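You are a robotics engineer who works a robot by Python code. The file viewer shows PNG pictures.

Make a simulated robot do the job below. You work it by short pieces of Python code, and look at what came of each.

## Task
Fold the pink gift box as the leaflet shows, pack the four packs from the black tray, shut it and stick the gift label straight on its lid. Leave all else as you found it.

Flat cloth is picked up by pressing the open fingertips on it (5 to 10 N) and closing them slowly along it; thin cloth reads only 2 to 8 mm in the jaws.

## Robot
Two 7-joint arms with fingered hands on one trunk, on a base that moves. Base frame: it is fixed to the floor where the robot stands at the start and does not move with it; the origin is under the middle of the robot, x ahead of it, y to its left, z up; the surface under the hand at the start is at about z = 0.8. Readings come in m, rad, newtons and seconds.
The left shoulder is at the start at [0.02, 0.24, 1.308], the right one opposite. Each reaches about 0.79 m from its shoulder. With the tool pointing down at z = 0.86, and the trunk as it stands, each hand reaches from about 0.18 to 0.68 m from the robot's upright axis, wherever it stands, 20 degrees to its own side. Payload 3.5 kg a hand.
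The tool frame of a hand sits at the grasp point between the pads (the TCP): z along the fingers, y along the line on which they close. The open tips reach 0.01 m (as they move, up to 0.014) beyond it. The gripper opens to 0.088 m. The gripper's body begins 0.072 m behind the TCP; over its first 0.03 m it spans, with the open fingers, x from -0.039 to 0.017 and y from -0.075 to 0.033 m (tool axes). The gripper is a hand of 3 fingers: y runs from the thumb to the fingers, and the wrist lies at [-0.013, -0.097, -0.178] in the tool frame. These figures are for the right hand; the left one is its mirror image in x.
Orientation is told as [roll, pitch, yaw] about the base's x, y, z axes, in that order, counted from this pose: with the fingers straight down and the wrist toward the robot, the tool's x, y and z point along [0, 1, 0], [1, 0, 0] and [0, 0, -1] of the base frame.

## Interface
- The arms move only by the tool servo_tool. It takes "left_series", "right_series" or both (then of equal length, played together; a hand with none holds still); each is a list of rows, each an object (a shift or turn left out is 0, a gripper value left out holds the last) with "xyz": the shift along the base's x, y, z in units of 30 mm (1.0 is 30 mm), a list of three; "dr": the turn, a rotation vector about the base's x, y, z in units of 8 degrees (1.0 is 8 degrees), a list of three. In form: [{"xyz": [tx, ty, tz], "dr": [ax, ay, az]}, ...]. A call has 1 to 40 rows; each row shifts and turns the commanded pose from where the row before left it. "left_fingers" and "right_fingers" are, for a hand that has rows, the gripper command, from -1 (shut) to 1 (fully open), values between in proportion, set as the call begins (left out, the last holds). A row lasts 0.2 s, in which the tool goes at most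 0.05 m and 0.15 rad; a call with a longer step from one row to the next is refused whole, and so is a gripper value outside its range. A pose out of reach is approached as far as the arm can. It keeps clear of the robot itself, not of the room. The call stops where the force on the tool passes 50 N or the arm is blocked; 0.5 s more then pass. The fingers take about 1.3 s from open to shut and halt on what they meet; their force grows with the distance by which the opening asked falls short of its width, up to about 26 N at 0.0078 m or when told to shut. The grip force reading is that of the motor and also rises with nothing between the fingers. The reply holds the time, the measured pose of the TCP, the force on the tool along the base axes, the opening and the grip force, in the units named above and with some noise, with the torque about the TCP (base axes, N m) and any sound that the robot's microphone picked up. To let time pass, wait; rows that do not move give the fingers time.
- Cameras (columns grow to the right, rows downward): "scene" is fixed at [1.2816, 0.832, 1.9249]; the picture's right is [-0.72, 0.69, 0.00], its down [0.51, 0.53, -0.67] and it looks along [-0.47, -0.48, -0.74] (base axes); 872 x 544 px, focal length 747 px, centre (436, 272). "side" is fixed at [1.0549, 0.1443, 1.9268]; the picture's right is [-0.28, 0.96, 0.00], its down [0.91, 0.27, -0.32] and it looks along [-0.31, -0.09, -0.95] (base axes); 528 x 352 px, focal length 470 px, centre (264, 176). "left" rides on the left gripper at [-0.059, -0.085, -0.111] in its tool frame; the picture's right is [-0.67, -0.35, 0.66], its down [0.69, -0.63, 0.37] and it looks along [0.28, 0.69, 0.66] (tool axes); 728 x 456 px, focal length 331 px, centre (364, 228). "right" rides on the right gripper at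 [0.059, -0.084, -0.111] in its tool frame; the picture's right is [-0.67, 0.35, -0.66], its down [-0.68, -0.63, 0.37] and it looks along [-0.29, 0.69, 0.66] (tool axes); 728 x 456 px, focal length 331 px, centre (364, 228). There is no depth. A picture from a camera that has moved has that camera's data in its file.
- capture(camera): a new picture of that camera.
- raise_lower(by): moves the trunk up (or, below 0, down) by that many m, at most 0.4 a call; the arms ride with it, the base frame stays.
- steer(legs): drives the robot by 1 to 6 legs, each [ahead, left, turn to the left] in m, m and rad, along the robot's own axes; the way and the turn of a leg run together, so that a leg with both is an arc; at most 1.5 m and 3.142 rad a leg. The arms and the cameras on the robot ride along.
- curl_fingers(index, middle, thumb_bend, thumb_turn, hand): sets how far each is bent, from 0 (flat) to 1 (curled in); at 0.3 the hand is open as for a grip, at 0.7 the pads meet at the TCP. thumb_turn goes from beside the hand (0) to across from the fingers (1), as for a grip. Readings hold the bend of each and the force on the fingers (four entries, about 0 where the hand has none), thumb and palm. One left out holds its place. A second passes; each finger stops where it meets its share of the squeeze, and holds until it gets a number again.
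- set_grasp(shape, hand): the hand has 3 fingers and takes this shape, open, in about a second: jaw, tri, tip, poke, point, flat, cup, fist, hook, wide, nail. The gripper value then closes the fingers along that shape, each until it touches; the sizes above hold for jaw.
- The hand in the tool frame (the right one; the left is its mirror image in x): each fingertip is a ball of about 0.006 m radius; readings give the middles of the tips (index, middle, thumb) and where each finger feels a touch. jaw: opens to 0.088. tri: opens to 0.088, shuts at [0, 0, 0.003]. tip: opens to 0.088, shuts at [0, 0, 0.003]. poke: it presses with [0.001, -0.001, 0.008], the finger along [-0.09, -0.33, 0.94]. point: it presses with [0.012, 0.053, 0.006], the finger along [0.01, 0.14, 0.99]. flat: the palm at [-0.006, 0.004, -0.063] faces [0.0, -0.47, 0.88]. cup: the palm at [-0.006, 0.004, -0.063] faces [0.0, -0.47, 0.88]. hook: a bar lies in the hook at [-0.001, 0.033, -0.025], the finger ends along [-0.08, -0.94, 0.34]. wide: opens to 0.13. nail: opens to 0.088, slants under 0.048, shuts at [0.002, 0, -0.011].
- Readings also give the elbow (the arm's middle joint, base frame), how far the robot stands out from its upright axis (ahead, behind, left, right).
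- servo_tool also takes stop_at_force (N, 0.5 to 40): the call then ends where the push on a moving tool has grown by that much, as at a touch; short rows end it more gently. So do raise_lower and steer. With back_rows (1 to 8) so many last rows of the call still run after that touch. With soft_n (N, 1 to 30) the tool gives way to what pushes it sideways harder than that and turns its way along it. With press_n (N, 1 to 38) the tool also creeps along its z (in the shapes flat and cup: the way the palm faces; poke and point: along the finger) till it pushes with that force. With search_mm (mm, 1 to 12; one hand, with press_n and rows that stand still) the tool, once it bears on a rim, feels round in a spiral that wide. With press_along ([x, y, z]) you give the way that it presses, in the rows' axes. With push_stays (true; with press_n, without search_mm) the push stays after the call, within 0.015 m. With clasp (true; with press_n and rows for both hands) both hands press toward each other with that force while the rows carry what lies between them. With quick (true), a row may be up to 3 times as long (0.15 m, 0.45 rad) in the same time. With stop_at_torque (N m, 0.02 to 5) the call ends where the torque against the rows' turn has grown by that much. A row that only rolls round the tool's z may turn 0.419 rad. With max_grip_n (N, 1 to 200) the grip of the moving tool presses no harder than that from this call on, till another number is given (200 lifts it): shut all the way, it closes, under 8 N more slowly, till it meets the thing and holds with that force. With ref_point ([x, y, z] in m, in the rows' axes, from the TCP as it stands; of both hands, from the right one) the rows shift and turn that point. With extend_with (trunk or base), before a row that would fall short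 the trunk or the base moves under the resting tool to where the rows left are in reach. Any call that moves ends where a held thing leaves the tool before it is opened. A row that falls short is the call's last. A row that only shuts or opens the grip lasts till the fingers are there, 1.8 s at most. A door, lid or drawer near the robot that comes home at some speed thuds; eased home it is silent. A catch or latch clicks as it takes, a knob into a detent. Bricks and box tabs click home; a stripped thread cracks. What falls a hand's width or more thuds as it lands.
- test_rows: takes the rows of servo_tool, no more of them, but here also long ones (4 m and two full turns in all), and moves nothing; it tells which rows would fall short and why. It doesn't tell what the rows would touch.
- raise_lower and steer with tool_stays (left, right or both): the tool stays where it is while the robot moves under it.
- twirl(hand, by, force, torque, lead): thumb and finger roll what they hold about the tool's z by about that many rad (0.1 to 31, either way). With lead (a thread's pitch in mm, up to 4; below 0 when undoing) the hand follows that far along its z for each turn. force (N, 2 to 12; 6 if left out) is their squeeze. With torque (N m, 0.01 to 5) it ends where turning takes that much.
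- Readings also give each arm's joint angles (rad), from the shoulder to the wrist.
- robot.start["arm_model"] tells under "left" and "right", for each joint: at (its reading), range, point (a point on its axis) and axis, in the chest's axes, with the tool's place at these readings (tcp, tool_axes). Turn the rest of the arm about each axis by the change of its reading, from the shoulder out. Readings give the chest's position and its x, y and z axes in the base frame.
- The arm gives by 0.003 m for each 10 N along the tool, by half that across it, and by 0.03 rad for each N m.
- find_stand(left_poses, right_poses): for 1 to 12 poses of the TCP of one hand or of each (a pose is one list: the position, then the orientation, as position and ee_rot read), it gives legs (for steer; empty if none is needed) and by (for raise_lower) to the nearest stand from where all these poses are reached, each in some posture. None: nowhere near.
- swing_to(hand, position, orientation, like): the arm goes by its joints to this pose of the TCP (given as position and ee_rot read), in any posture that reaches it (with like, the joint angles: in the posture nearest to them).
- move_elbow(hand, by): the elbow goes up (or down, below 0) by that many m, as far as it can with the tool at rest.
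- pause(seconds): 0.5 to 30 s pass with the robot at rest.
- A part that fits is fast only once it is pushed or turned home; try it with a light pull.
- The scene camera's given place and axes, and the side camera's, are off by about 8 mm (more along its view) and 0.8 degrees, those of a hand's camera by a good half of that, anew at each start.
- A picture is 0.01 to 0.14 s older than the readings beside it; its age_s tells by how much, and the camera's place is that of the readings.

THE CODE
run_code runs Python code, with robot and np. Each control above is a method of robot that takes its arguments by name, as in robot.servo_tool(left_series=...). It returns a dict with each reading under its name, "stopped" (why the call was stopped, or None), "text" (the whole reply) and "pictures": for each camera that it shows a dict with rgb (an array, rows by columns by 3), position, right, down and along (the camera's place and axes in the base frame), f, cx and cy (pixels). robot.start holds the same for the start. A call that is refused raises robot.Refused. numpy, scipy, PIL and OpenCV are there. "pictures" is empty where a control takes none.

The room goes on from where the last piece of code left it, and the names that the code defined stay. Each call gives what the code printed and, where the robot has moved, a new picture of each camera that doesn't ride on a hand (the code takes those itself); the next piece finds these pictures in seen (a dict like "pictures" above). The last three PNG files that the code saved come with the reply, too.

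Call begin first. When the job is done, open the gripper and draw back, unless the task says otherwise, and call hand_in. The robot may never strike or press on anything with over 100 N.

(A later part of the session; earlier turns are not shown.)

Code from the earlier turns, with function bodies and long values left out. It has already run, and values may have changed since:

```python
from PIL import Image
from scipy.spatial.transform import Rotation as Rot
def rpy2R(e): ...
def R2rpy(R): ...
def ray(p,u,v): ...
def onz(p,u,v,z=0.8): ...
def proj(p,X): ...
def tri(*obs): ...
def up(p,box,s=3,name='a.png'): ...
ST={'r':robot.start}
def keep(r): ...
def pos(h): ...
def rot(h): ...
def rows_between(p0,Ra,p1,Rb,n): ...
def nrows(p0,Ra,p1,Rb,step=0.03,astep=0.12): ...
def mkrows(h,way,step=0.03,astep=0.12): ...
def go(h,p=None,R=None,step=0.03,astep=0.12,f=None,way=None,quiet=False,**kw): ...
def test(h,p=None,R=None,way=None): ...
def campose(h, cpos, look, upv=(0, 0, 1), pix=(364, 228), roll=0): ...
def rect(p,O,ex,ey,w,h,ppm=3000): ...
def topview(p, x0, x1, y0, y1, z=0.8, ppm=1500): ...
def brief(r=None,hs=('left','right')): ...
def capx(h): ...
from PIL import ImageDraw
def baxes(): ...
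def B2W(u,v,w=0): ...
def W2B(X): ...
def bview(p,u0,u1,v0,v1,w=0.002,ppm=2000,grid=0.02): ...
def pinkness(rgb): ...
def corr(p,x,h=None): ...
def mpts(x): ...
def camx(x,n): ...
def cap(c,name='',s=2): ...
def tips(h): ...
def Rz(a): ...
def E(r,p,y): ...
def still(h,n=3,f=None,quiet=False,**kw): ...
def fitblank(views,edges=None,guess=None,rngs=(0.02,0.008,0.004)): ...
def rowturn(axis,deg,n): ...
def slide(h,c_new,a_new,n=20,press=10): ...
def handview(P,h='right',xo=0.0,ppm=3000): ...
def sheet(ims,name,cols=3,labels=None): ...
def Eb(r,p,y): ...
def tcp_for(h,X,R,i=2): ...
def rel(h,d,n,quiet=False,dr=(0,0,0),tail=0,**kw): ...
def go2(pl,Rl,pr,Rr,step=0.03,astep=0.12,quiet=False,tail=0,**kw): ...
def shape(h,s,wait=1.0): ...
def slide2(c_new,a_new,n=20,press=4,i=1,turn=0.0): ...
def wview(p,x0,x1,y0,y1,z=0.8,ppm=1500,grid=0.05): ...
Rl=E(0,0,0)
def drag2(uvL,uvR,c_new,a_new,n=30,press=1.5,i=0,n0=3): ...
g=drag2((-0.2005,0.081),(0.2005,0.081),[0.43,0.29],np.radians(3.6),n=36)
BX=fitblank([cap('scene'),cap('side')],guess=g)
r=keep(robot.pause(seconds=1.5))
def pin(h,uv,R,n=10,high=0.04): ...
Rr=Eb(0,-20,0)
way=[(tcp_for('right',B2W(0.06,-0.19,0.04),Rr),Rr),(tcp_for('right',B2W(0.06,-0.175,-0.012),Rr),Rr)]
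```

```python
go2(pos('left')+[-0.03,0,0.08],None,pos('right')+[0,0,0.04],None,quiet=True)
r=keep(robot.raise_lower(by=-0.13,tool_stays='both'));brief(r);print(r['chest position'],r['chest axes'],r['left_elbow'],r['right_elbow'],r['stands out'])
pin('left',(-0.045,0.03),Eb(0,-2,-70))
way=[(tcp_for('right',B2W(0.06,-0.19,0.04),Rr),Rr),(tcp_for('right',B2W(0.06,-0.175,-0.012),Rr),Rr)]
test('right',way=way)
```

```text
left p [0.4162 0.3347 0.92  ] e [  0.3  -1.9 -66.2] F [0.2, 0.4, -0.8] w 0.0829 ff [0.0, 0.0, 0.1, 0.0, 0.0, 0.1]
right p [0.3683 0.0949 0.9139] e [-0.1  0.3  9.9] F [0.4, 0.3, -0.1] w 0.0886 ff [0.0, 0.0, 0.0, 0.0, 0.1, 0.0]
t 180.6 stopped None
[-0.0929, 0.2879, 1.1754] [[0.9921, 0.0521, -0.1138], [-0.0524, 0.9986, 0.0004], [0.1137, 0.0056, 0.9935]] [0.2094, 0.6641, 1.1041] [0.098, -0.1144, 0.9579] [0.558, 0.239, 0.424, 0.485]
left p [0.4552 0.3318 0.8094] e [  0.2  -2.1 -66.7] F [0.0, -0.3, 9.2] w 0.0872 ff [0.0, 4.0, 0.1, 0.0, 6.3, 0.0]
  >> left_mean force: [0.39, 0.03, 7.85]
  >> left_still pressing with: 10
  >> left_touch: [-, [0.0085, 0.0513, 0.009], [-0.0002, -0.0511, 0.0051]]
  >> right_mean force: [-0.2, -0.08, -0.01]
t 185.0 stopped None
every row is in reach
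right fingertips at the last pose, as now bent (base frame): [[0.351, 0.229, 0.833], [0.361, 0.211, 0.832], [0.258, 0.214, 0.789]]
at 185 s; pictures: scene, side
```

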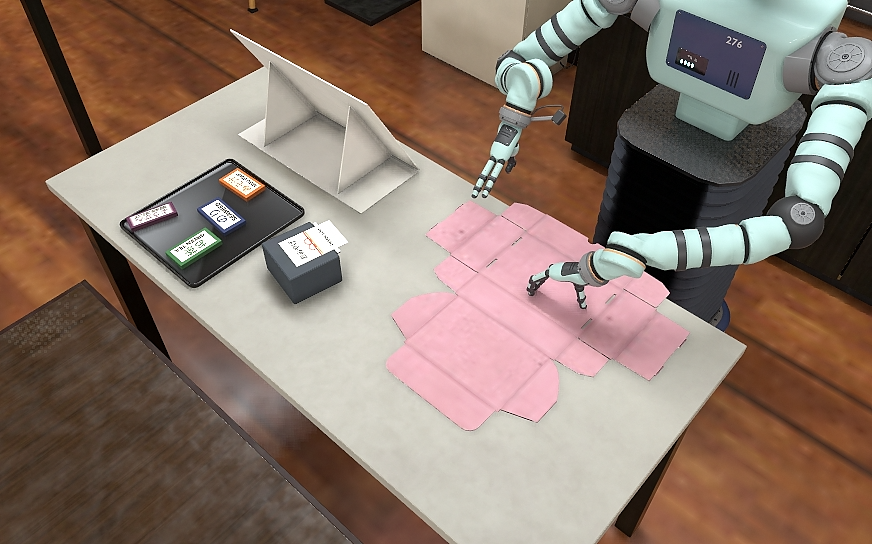

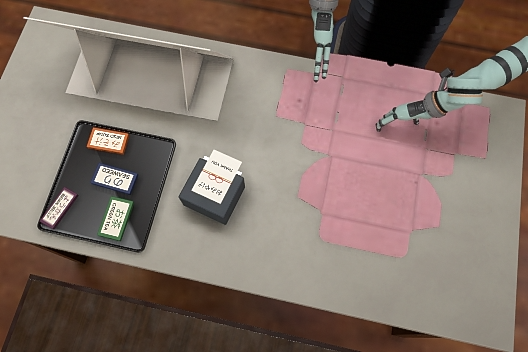

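```python
def prows(h,poses):
    p,R=pos(h),rot(h);rows=[]
    for p1,R1 in poses:
        R1=R if R1 is None else R1
        rows+=rows_between(p,R,p1,R1,nrows(p,R,p1,R1,0.045,0.14));p,R=np.array(p1),R1
    return rows
def follow(h,pts,Rs=None,tp=None,i=2,tail=0,quiet=False,dry=False,f=None,**kw):
    tp=np.array(ST['r'][h+'_fingertips'][i]) if tp is None else np.array(tp)
    if Rs is None: Rs=rot(h)
    if np.ndim(Rs)==2: Rs=[Rs]*len(pts)
    rows=prows(h,[(np.array(X)-R@tp,R) for X,R in zip(pts,Rs)])+[{}]*tail
    if dry:
        r=robot.test_rows(**{h+'_series':rows[:40]});print(len(rows),r['text'].split('\n')[0]);return 'short' not in r['text']
    while rows:
        a={h+'_series':rows[:40]};rows=rows[40:]
        if f is not None:a[h+'_fingers']=f
        r=keep(robot.servo_tool(**a,**kw))
        if r['stopped'] or 'out of reach' in r['text']:break
    if not quiet: brief(r,(h,));print('   tips',np.round(W2B(tips(h))*1000,1).tolist())
    return r
def frontpt(th,r=0.062,u=0.06,off=0.007):
    t=np.radians(th);return B2W(u,-0.0795-r*np.cos(t)-off*np.sin(t),0.0008+r*np.sin(t)-off*np.cos(t))
go('right',way=way,step=0.02)
follow('right',[B2W(0.06,v,-0.012) for v in np.linspace(-0.17,-0.1415,6)],Rr)
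follow('right',[frontpt(t) for t in np.arange(-2,46,4)],Rr,tail=3)
P=cap('right','r.png');P=cap('left','l.png')
```

```text
right p [0.2822 0.2126 0.7843] e [ -0.2 -20.    4. ] F [0.0, 0.3, 0.0] w 0.0885 ff [0.0, 0.0, 0.0, 0.0, 0.1, 0.1]
  >> left_still pressing with: 10
  >> left_touch: [-, [0.0085, 0.0528, 0.0103], [-0.003, -0.0543, 0.0057]]
t 188.4 stopped None
right p [0.3141 0.2198 0.7879] e [  0.1 -20.    3.7] F [-0.4, 0.2, 0.2] w 0.0885 ff [0.1, 0.0, 0.0, 0.0, 0.1, 0.0]
  >> left_still pressing with: 10
  >> left_touch: [-, [0.0077, 0.0525, 0.0097], [-0.0022, -0.0535, 0.0056]]
t 190.2 stopped None
   tips [[49.6, -47.7, 34.6], [67.0, -38.5, 33.1], [57.5, -141.4, -9.4]]
right p [0.3251 0.2177 0.8328] e [  0.1 -20.2   4.1] F [-2.0, -2.2, -3.8] w 0.0917 ff [0.1, 0.0, 0.0, 0.0, 3.9, 0.0]
  >> left_mean force: [0.94, 1.25, 10.46]
  >> left_still pressing with: 10
  >> left_touch: [-, [0.0061, 0.0539, 0.0097], [-0.0031, -0.0536, 0.0057]]
  >> right_mean force: [-2.44, -1.52, -3.3]
  >> right_touch: [-, -, [-0.0004, -0.022, -0.014]]
t 193.7 stopped None
   tips [[52.0, -37.0, 79.8], [69.4, -27.7, 78.2], [61.5, -133.3, 34.9]]
at 195 s; pictures: scene, side, r.png, l.png
```

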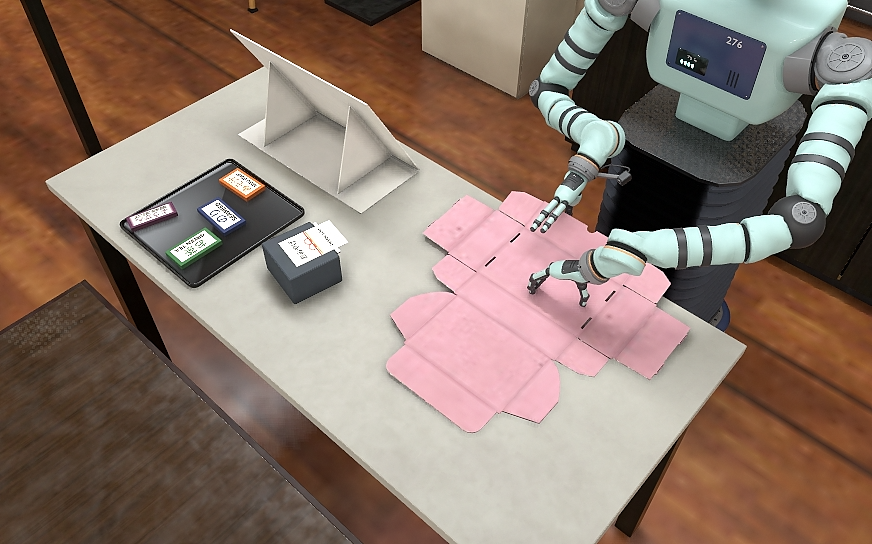

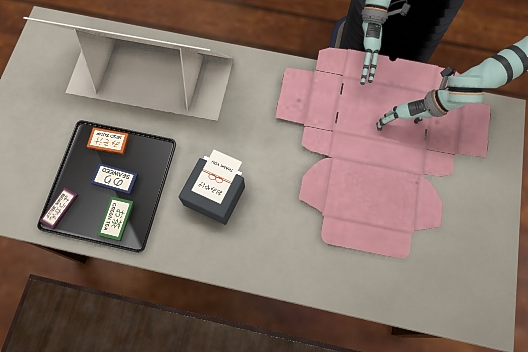

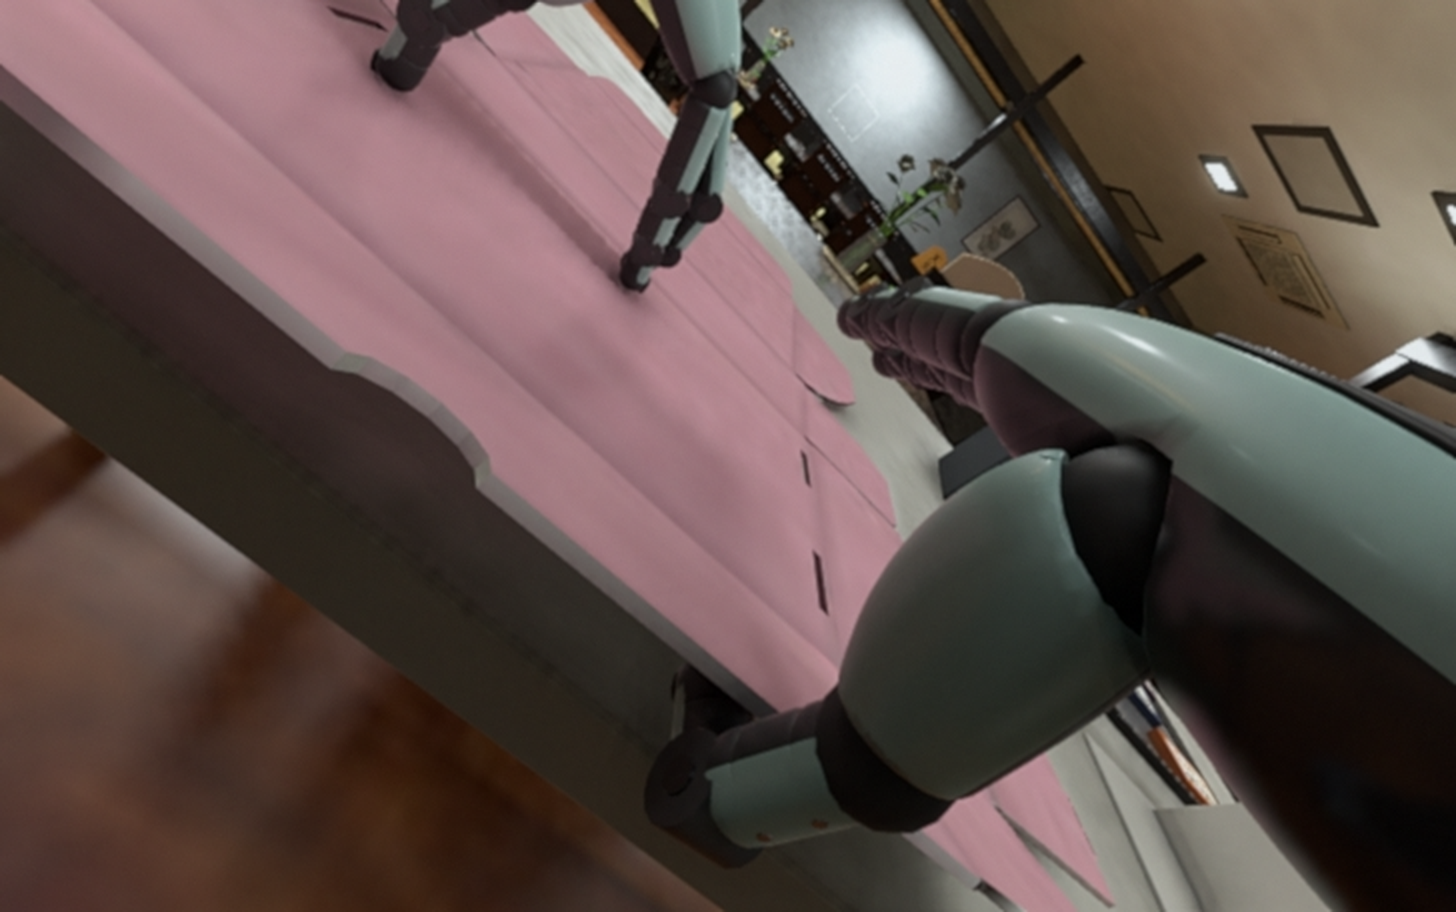

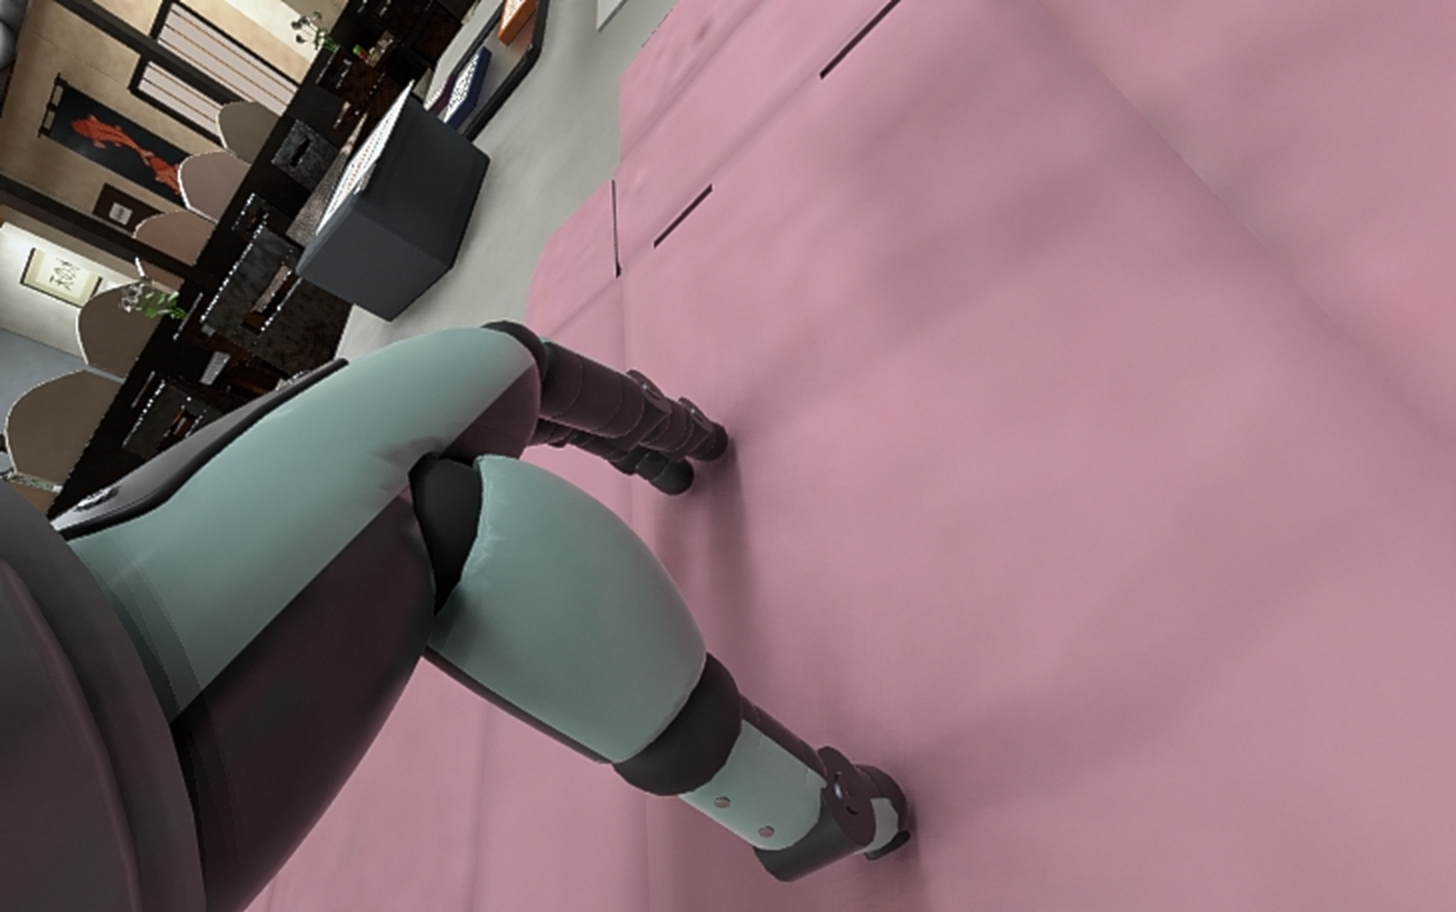

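```python
follow('right',[frontpt(t) for t in np.arange(40,-10,-8)],Rr,tail=1)
go('left',pos('left')+[0,0,0.02],quiet=True)
BX=fitblank([cap('scene'),cap('side')])
pin('left',(-0.045,-0.025),Eb(0,-2,-85),n=18,high=0.03)
follow('right',[frontpt(t) for t in np.arange(-6,46,4)],Rr,tail=3)
P=cap('right','r.png')
```

```text
right p [0.3187 0.2173 0.7842] e [  0.2 -20.2   3.4] F [0.8, -0.4, -0.4] w 0.0886 ff [0.0, 0.0, 0.1, 0.1, 0.1, 0.0]
  >> left_still pressing with: 10
  >> left_touch: [-, [0.0064, 0.0512, 0.0089], [-0.0029, -0.0536, 0.0056]]
t 199.0 stopped None
   tips [[52.9, -43.3, 31.2], [70.3, -34.2, 29.6], [60.0, -136.6, -13.3]]
fit [0.4278 0.2843] 4.347598062745865 207 0.14387001110855757
left p [0.4019 0.3226 0.8084] e [  0.3  -2.3 -80.4] F [-0.5, -0.8, 19.1] w 0.0862 ff [0.0, 8.6, 0.0, 0.1, 10.6, 0.1]
  >> left_mean force: [-0.62, -0.33, 14.48]
  >> left_still pressing with: 18
  >> left_touch: [-, [0.0082, 0.0522, 0.009], [0.0004, -0.0513, 0.005]]
  >> right_mean force: [-0.06, 0.05, 0.25]
t 205.3 stopped None
right p [0.3262 0.2154 0.834 ] e [  0.1 -20.4   3.5] F [-0.4, -0.7, -5.3] w 0.092 ff [0.1, 0.0, 0.0, 0.1, 4.7, 0.0]
  >> left_mean force: [-1.32, 1.72, 17.98]
  >> left_still pressing with: 18
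  >> left_touch: [-, [0.0077, 0.0528, 0.009], [-0.0004, -0.051, 0.0043]]
  >> right_mean force: [-1.21, -0.05, -5.6]
  >> right_touch: [-, -, [0.0007, -0.0228, -0.0129]]
t 208.6 stopped None
   tips [[53.5, -37.6, 81.2], [71.1, -28.7, 79.7], [59.6, -133.2, 35.4]]
at 209 s; pictures: scene, side, r.png
```

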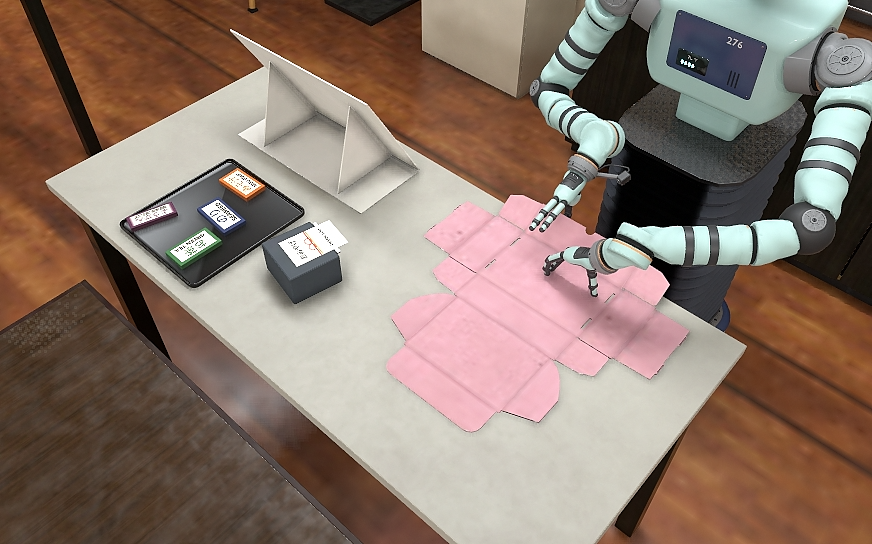

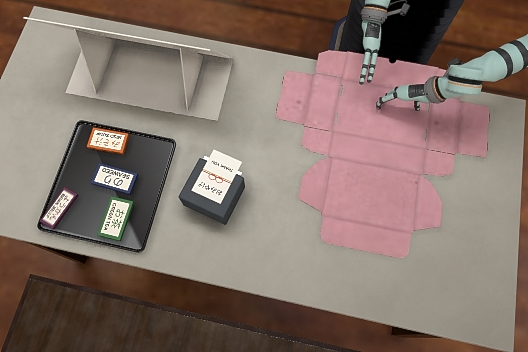

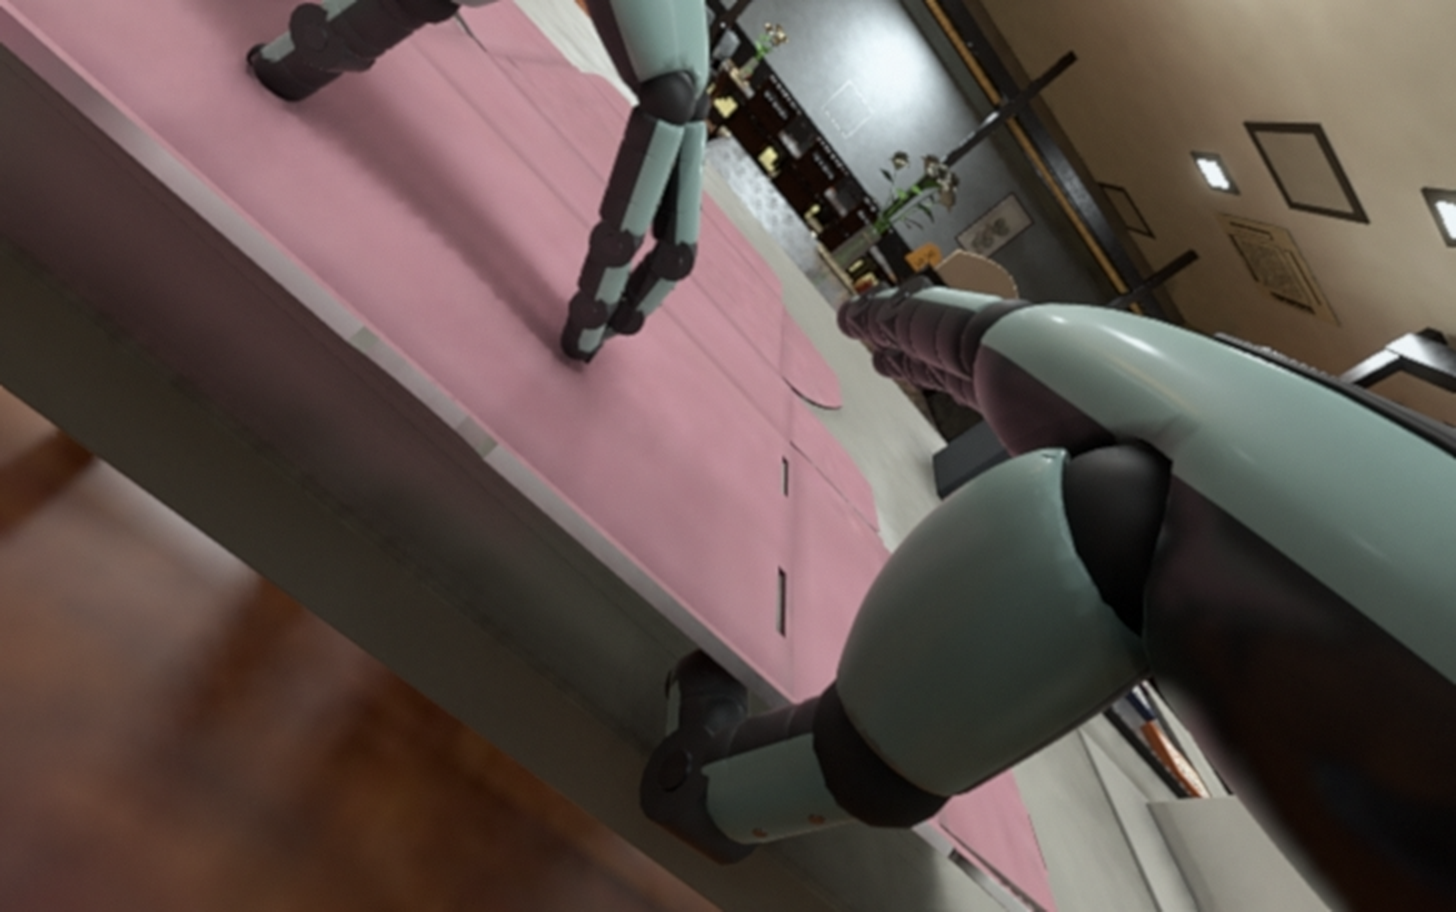

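```python
def arc(c,r,a0,a1,n=6): return [(c[0]+r*np.cos(t),c[1]+r*np.sin(t)) for t in np.radians(np.linspace(a0,a1,n))]
mir=lambda P:[(-a,b) for a,b in P]
earB=[(121,81),(193,81),(196.5,85),(196.5,135),(172,147),(121,150.5)]
earF=[(a,-b) for a,b in earB]
sideP=[(124.5,-79.5),(198,-79.5),(198,79.5),(124.5,79.5)]
spine=[(198,-76),(204,-76),(204,76),(198,76)]
inner=[(204,-76),(275,-73),(275,-55),(278,-55),(278,-29),(275,-29),(275,29),(278,29),(278,55),(275,55),(275,73),(204,76)]
flap=[(112,153),(125,156),(140,166),(155,182),(168,204),(176.5,222),(176.5,279),(112,300)]
PAN={'base':(None,None,None,[(-124.5,-79.5),(124.5,-79.5),(124.5,79.5),(-124.5,79.5)]),
'F':('base',(0,-79.5),(0,-1),[(-121,-79.5),(121,-79.5),(121,-152.5)]+arc((0,-152.5),11,0,180)+[(-121,-152.5)]),
'B':('base',(0,79.5),(0,1),[(-121,79.5),(121,79.5),(121,152.5),(-121,152.5)]),
'lid':('B',(0,152.5),(0,1),[(-112,152.5),(112,152.5),(112,308),(-112,308)]),
'tuck':('lid',(0,308),(0,1),[(-108,308),(108,308)]+arc((90,357),18,0,90)+arc((-90,357),18,90,180))}
for s,m,k in (('R',lambda P:P,1),('L',mir,-1)):
    PAN['eF'+s]=('F',(121*k,0),(k,0),m(earF));PAN['eB'+s]=('B',(121*k,0),(k,0),m(earB))
    PAN['S'+s]=('base',(124.5*k,0),(k,0),m(sideP));PAN['sp'+s]=('S'+s,(198*k,0),(k,0),m(spine));PAN['I'+s]=('sp'+s,(204*k,0),(k,0),m(inner))
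    PAN['f'+s]=('lid',(112*k,0),(k,0),m(flap))
ANG={k:0.0 for k in PAN}
def T(name,A=None):
    A={**ANG,**(A or {})}
    par,o,d,_=PAN[name]
    if par is None:
        U,V,W=baxes();M=np.eye(4);M[:3,:3]=np.array([U,V,W]).T;M[:3,3]=BX['c']+[0,0,0.001];return M
    ax=np.cross([d[0],d[1],0],[0,0,1]);R=Rot.from_rotvec(ax*np.radians(A[name])).as_matrix();o=np.array([o[0],o[1],0])/1000
    M=np.eye(4);M[:3,:3]=R;M[:3,3]=o-R@o;return T(par,A)@M
def PP(name,u,v,n=0,A=None):
    # point given in flat coords (mm), n: offset toward the inner face (mm)
    return (T(name,A)@[u/1000,v/1000,n/1000,1])[:3]
def poly(name,A=None): M=T(name,A);return np.array([(M@[a/1000,b/1000,0,1])[:3] for a,b in PAN[name][3]])
def over(p,s=2,box=None,A=None,names=None,extra=()):
    im=Image.fromarray(p['rgb']);o=np.zeros(2)
    if box: im=im.crop(box);o=np.array(box[:2])
    im=im.resize((int(im.width*s),int(im.height*s)),Image.LANCZOS);d=ImageDraw.Draw(im,'RGBA')
    for k in (PAN if names is None else names):
        Q=poly(k,A)
        for a,b in zip(Q,np.roll(Q,-1,0)):
            X=np.linspace(a,b,8);X=X[(X-p['position'])@p['along']>0.02]
            if len(X)>1: d.line([tuple(q) for q in (proj(p,X)-o)*s],fill=(0,60,255,150))
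    for X in extra:
        q=(proj(p,X)-o)*s;d.ellipse([q[0]-3,q[1]-3,q[0]+3,q[1]+3],outline='lime')
    return im
def fixedviews(A=None,names=None,name='a.png',extra=(),rad=0.3,cen=None):
    ims=[];ps=[]
    for c in('scene','side'):
        p=cap(c);X=B2W(0,0.03,0.05) if cen is None else cen;q=proj(p,X);r=rad*p['f']/((X-p['position'])@p['along'])
        box=(int(q[0]-r),int(q[1]-r*0.9),int(q[0]+r),int(q[1]+r*0.9))
        ims.append(over(p,900/(box[2]-box[0]),box,A,names,extra));ps.append(p)
    S=Image.new('RGB',(1800,810));S.paste(ims[0],(0,0));S.paste(ims[1],(900,0));S.save(name);return ps
follow('right',[frontpt(t,r=0.06) for t in np.arange(48,73,4)],Rr,tail=3)
follow('right',[frontpt(t,r=0.06) for t in np.arange(76,97,4)],Rr,tail=3)
ANG['F']=90;fixedviews()
over(cap('right')).save('r.png')
```

```text
right p [0.355  0.2154 0.8561] e [ -0.1 -19.7   4.1] F [-2.6, -0.4, -2.4] w 0.0925 ff [0.0, 0.1, 0.1, 0.1, 4.3, 0.0]
  >> left_mean force: [2.36, 0.47, 17.44]
  >> left_still pressing with: 18
  >> left_touch: [-, [0.0072, 0.0535, 0.0094], [-0.0027, -0.0552, 0.0059]]
  >> right_mean force: [-3.27, -0.29, -2.52]
  >> right_touch: [-, -, [0.0014, -0.0213, -0.0111]]
t 210.8 stopped None
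   tips [[54.9, -8.4, 102.5], [72.4, 0.7, 100.9], [62.1, -106.0, 57.1]]
right p [0.3788 0.2202 0.8591] e [  0.  -19.8   3.6] F [-3.4, -1.2, -0.1] w 0.0926 ff [0.1, 0.1, 0.0, 0.0, 3.4, 0.1]
  >> left_mean force: [1.56, 1.31, 17.91]
  >> left_still pressing with: 18
  >> left_touch: [-, [0.007, 0.0531, 0.0096], [-0.0027, -0.0562, 0.0063]]
  >> right_mean force: [-3.63, -1.7, -0.79]
  >> right_touch: [-, -, [-0.0029, -0.0215, -0.0043]]
t 212.8 stopped None
   tips [[52.6, 15.7, 105.6], [70.1, 24.7, 104.0], [59.6, -82.3, 60.8]]
at 214 s; pictures: scene, side, a.png, r.png
```

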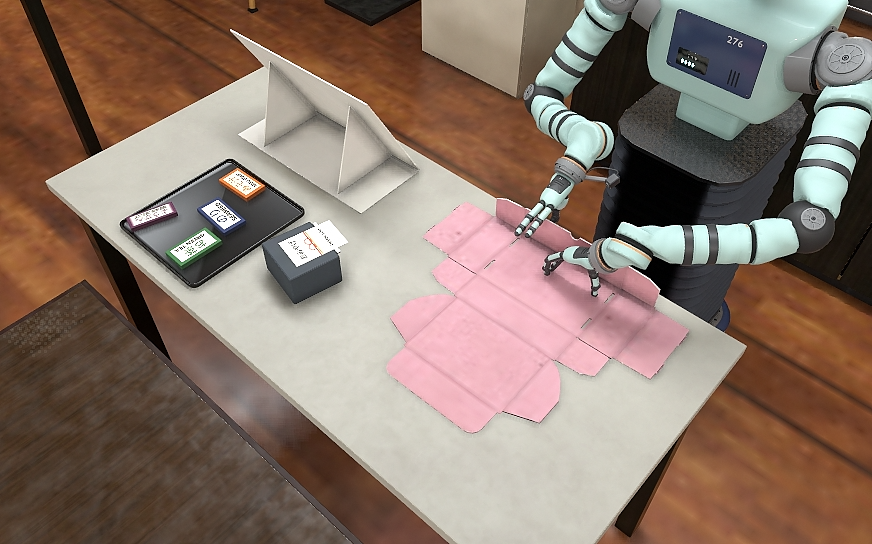

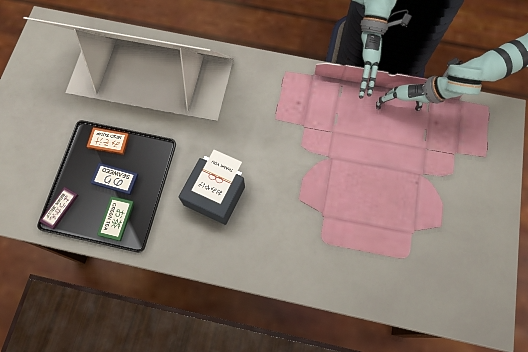

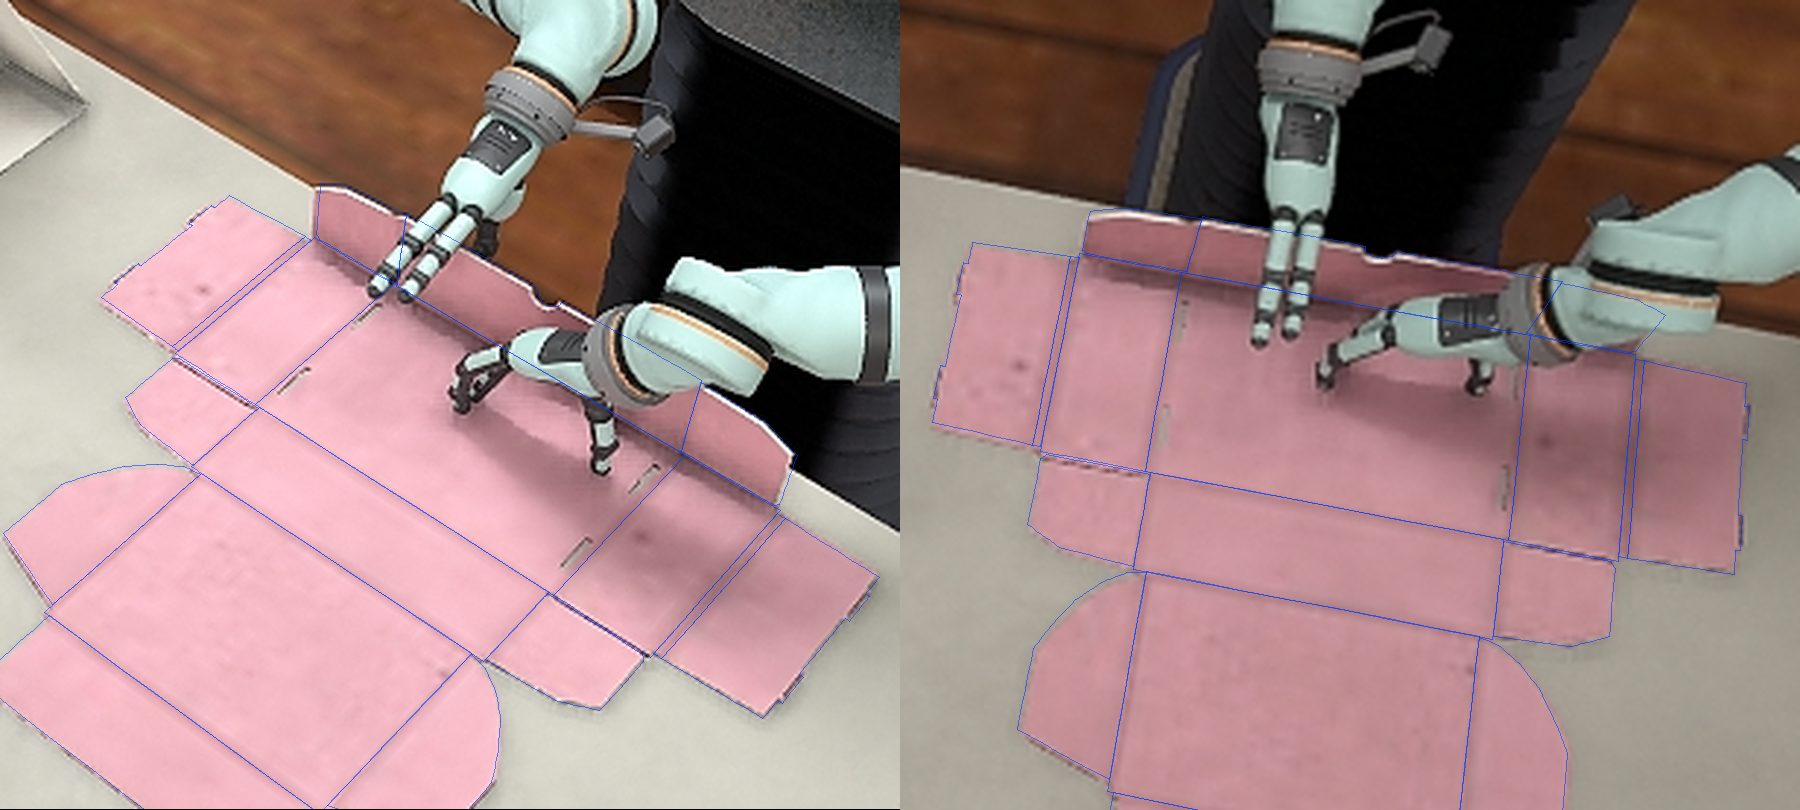

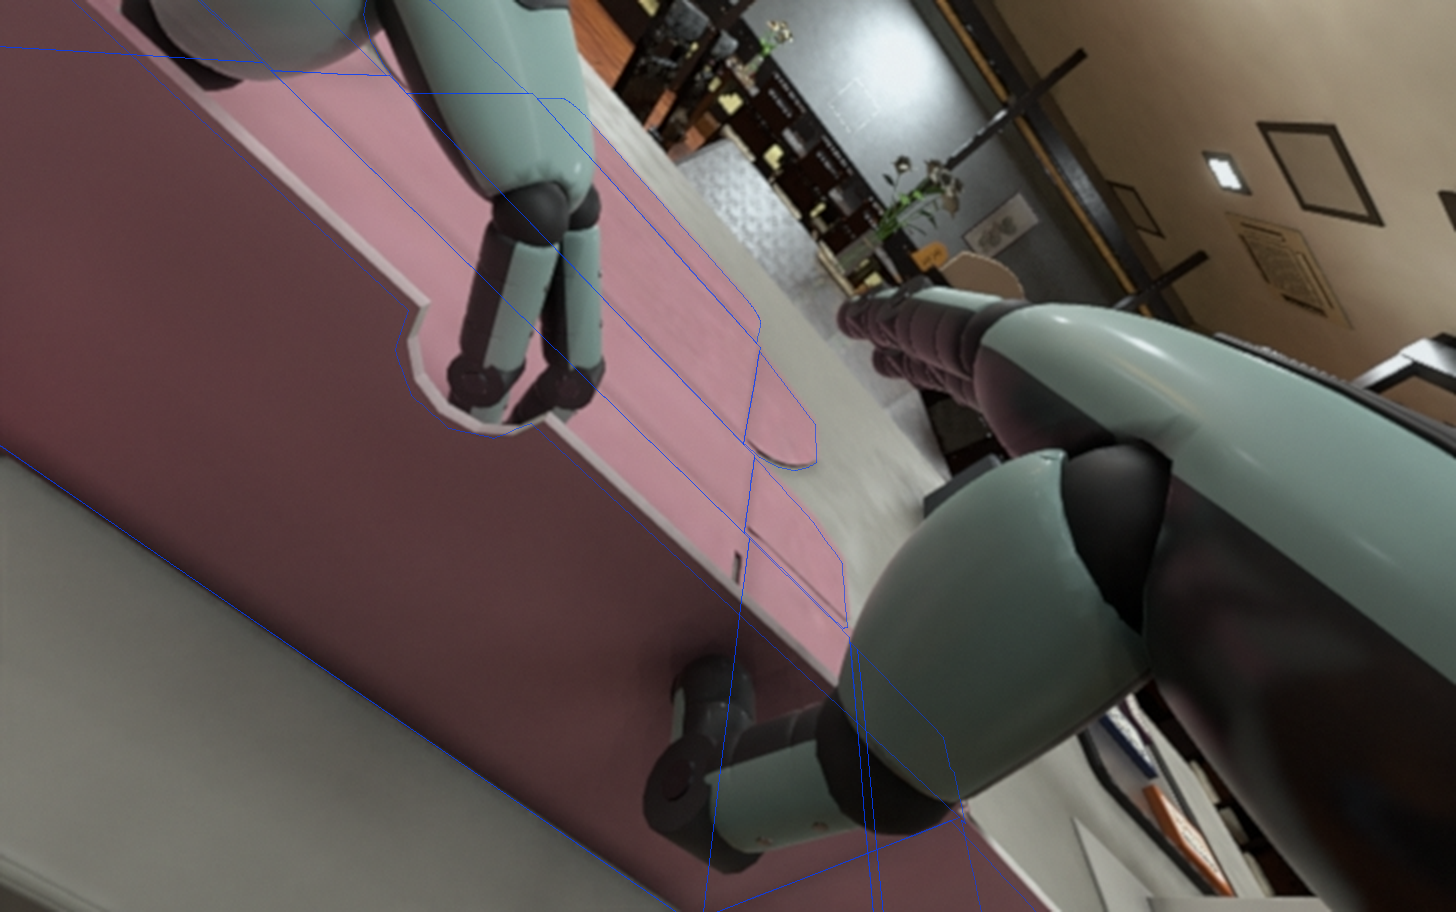

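```python
follow('right',[frontpt(t,r=0.06) for t in np.arange(90,44,-6)],Rr,tail=3)
def fan(p,name,angs,s=2,box=None,names=None,A=None):
    im=over(p,s,box,names=[]);d=ImageDraw.Draw(im,'RGBA');o=np.array(box[:2]) if box else np.zeros(2)
    cols=['red','orange','yellow','lime','cyan','blue','magenta','white']
    for a,c in zip(angs,cols):
        for k in (names or [name]):
            Q=poly(k,{**(A or {}),name:a})
            for a_,b_ in zip(Q,np.roll(Q,-1,0)):
                X=np.linspace(a_,b_,8);X=X[(X-p['position'])@p['along']>0.02]
                if len(X)>1: d.line([tuple(q) for q in (proj(p,X)-o)*s],fill=c)
        d.text((5,5+12*cols.index(c)),str(a),fill=c)
    return im
P=cap('right');fan(P,'F',[50,60,70,80,90]).save('r.png')
```

```text
right p [0.3388 0.2163 0.8377] e [  0.  -19.8   3.6] F [0.3, 0.1, 0.1] w 0.0885 ff [0.1, 0.0, 0.1, 0.0, 0.0, 0.0]
  >> left_mean force: [-1.01, 0.18, 19.1]
  >> left_still pressing with: 18
  >> left_touch: [-, [0.0068, 0.0517, 0.0101], [-0.0028, -0.0562, 0.0054]]
  >> right_mean force: [0.02, -0.08, -0.01]
t 218.8 stopped None
   tips [[53.4, -24.5, 84.2], [70.9, -15.5, 82.6], [59.6, -118.5, 41.0]]
at 219 s; pictures: scene, side, r.png
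```

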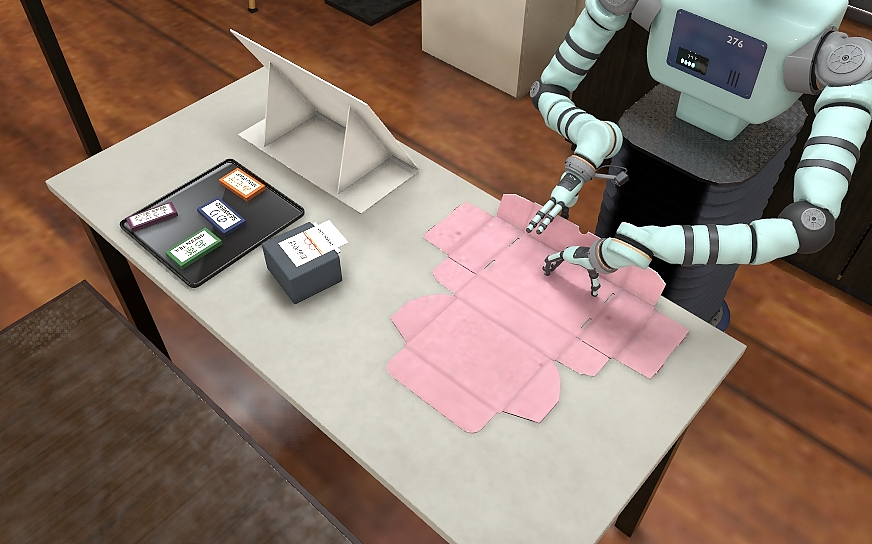

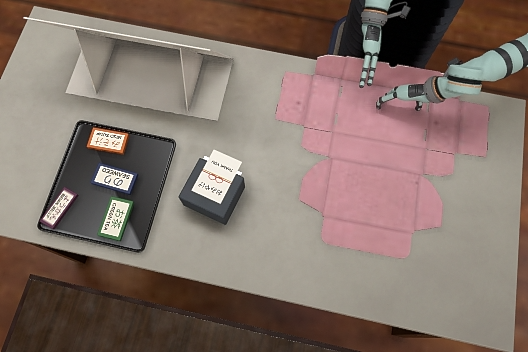

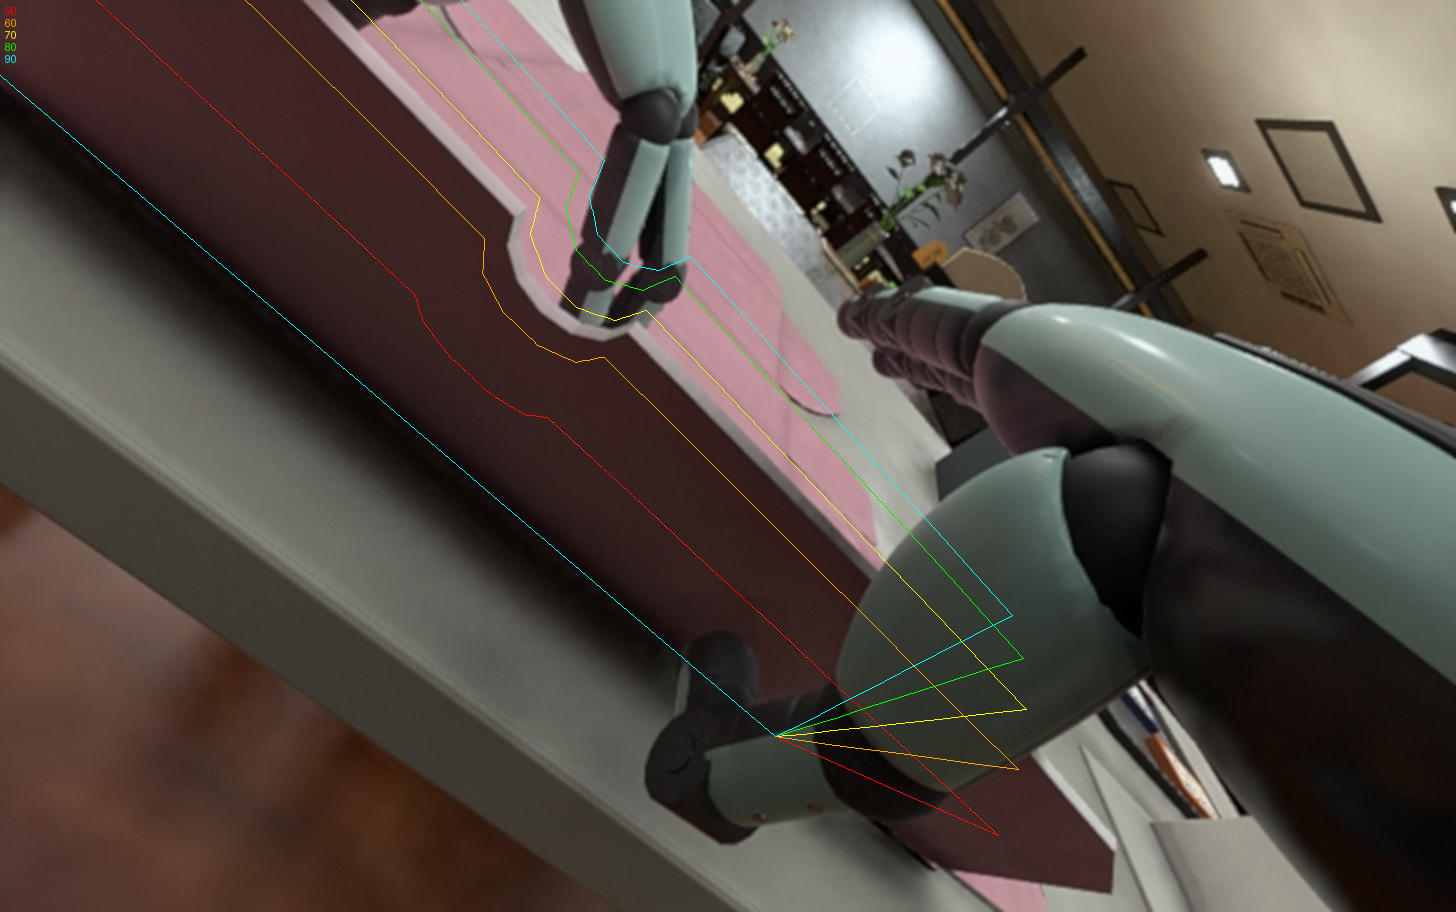

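```python
def meanF(h,s=1.0):
    r=keep(robot.pause(seconds=s));return np.array(r[h+'_mean force'])
def wallang():
    b=W2B(tips('right')[2]);dv,dw=-(b[1]+0.0795),b[2]-0.001;r=np.hypot(dv,dw)
    return np.degrees(np.arctan2(dw,dv)+np.arcsin(0.0075/r)),r
def logF(s=1.0):
    F=meanF('right',s);U,V,W=baxes();b=W2B(tips('right')[2]);a,r=wallang()
    M=(b[1]+0.0795)*(F@W)-(b[2]-0.001)*(F@V)
    print(f'ang {a:.1f} r {r*1000:.0f} F {F} M {M:.3f} thumb',ST['r']['right_finger forces'][4])
for t in (66,76,86,96):
    follow('right',[frontpt(t-5,r=0.06),frontpt(t,r=0.06)],Rr,tp=[0.0005,-0.0222,-0.011],quiet=True);logF()
for s in (2,4,8,16): logF(s)
for t in (86,76,66):
    follow('right',[frontpt(t+5,r=0.06),frontpt(t,r=0.06)],Rr,tp=[0.0005,-0.0222,-0.011],quiet=True);logF()
follow('right',[frontpt(t,r=0.06) for t in (60,54,48)],Rr,tp=[0.0005,-0.0222,-0.011],quiet=True,tail=3)
P=cap('right');fan(P,'F',[50,60,70,80,90]).save('r.png')
```

```text
ang 66.0 r 63 F [-0.07 -0.01  0.01] M 0.003 thumb 0.1
ang 77.0 r 61 F [-1.31 -0.04 -0.39] M 0.083 thumb 0.9
ang 84.2 r 59 F [-1.72 -0.34  0.47] M 0.094 thumb 1.7
ang 93.1 r 59 F [-2.87 -0.3   0.71] M 0.166 thumb 2.8
ang 94.3 r 59 F [-2.83 -0.42  0.31] M 0.167 thumb 3.0
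ang 94.2 r 59 F [-2.69 -0.43  0.21] M 0.159 thumb 2.9
ang 95.9 r 59 F [-2.54 -0.25  0.06] M 0.149 thumb 2.5
ang 95.9 r 59 F [-2.43 -0.15 -0.03] M 0.142 thumb 2.6
ang 86.4 r 60 F [-1.1  -0.25 -0.04] M 0.067 thumb 1.3
ang 77.4 r 61 F [-0.17  0.14 -0.11] M 0.011 thumb 0.3
ang 66.4 r 61 F [-0.3   0.3   0.02] M 0.014 thumb 0.1
at 267 s; pictures: scene, side, r.png
```

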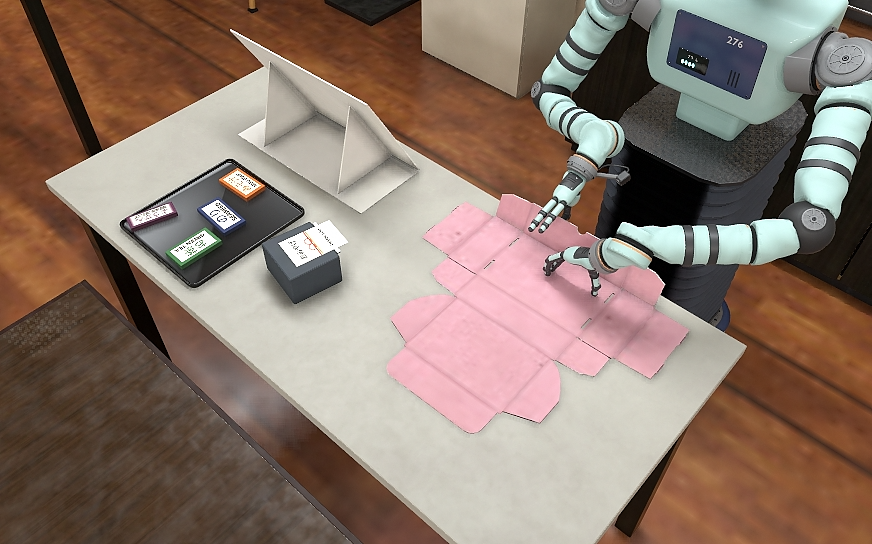

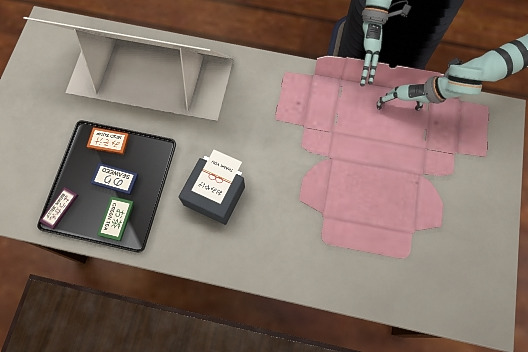

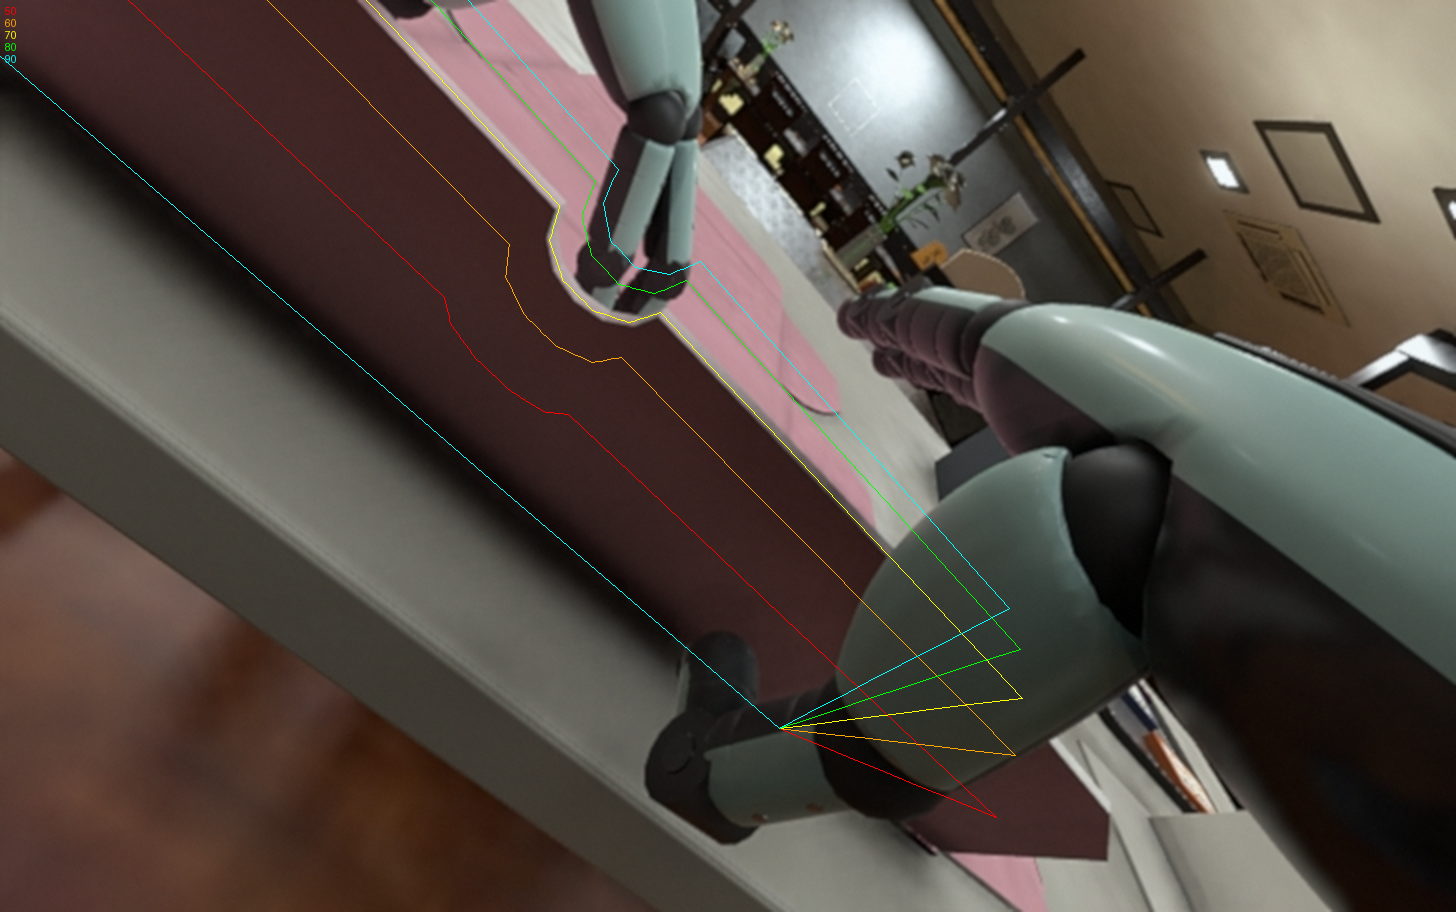

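```python
ANG['F']=70
go('left',pos('left')+[0,0,0.02],quiet=True)
FLAT=[(k,s) for k in range(3,12) for s in (1,-1)]
BX=fitblank([cap('scene'),cap('side')],edges=FLAT,rngs=(0.008,0.004))
pin('left',(-0.045,0.005),Eb(0,-2,-85),n=18,high=0.03)
TH=[0.0005,-0.0222,-0.011]
follow('right',[frontpt(t,r=0.06) for t in np.arange(55,121,5)],Rr,tp=TH,tail=3);logF(2)
follow('right',[frontpt(t,r=0.06) for t in np.arange(115,64,-10)],Rr,tp=TH,quiet=True,tail=3)
P=cap('right');fan(P,'F',[80,85,90,95,100]).save('r.png')
```

```text
fit [0.4295 0.2836] 5.077257693905448 184 0.1778934841928288
left p [0.4309 0.3293 0.8104] e [  0.3  -2.5 -79.8] F [-2.0, 1.6, 19.7] w 0.0877 ff [0.0, 9.8, 0.0, 0.0, 9.3, 0.1]
  >> left_mean force: [-0.67, 0.93, 14.09]
  >> left_still pressing with: 18
  >> left_touch: [-, [0.0078, 0.0521, 0.0093], [0.0004, -0.0521, 0.0049]]
  >> right_mean force: [0.27, -0.03, 0.25]
t 274.2 stopped None
right p [0.4042 0.2189 0.8536] e [ -0.1 -19.7   3.7] F [-4.8, -1.3, 0.6] w 0.0915 ff [0.1, 0.0, 0.0, 0.0, 4.2, 0.0]
  >> left_mean force: [0.87, 1.55, 18.54]
  >> left_still pressing with: 18
  >> left_touch: [-, [0.0084, 0.0528, 0.009], [-0.0006, -0.0545, 0.005]]
  >> right_mean force: [-3.95, -0.61, 1.54]
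  >> right_touch: [-, -, [-0.0011, -0.0209, -0.0045]]
t 277.7 stopped None
   tips [[55.4, 38.6, 100.0], [73.0, 47.3, 98.4], [60.4, -58.3, 56.2]]
ang 118.4 r 59 F [-3.72 -0.22  0.92] M 0.225 thumb 3.3
at 282 s; pictures: scene, side, r.png
```

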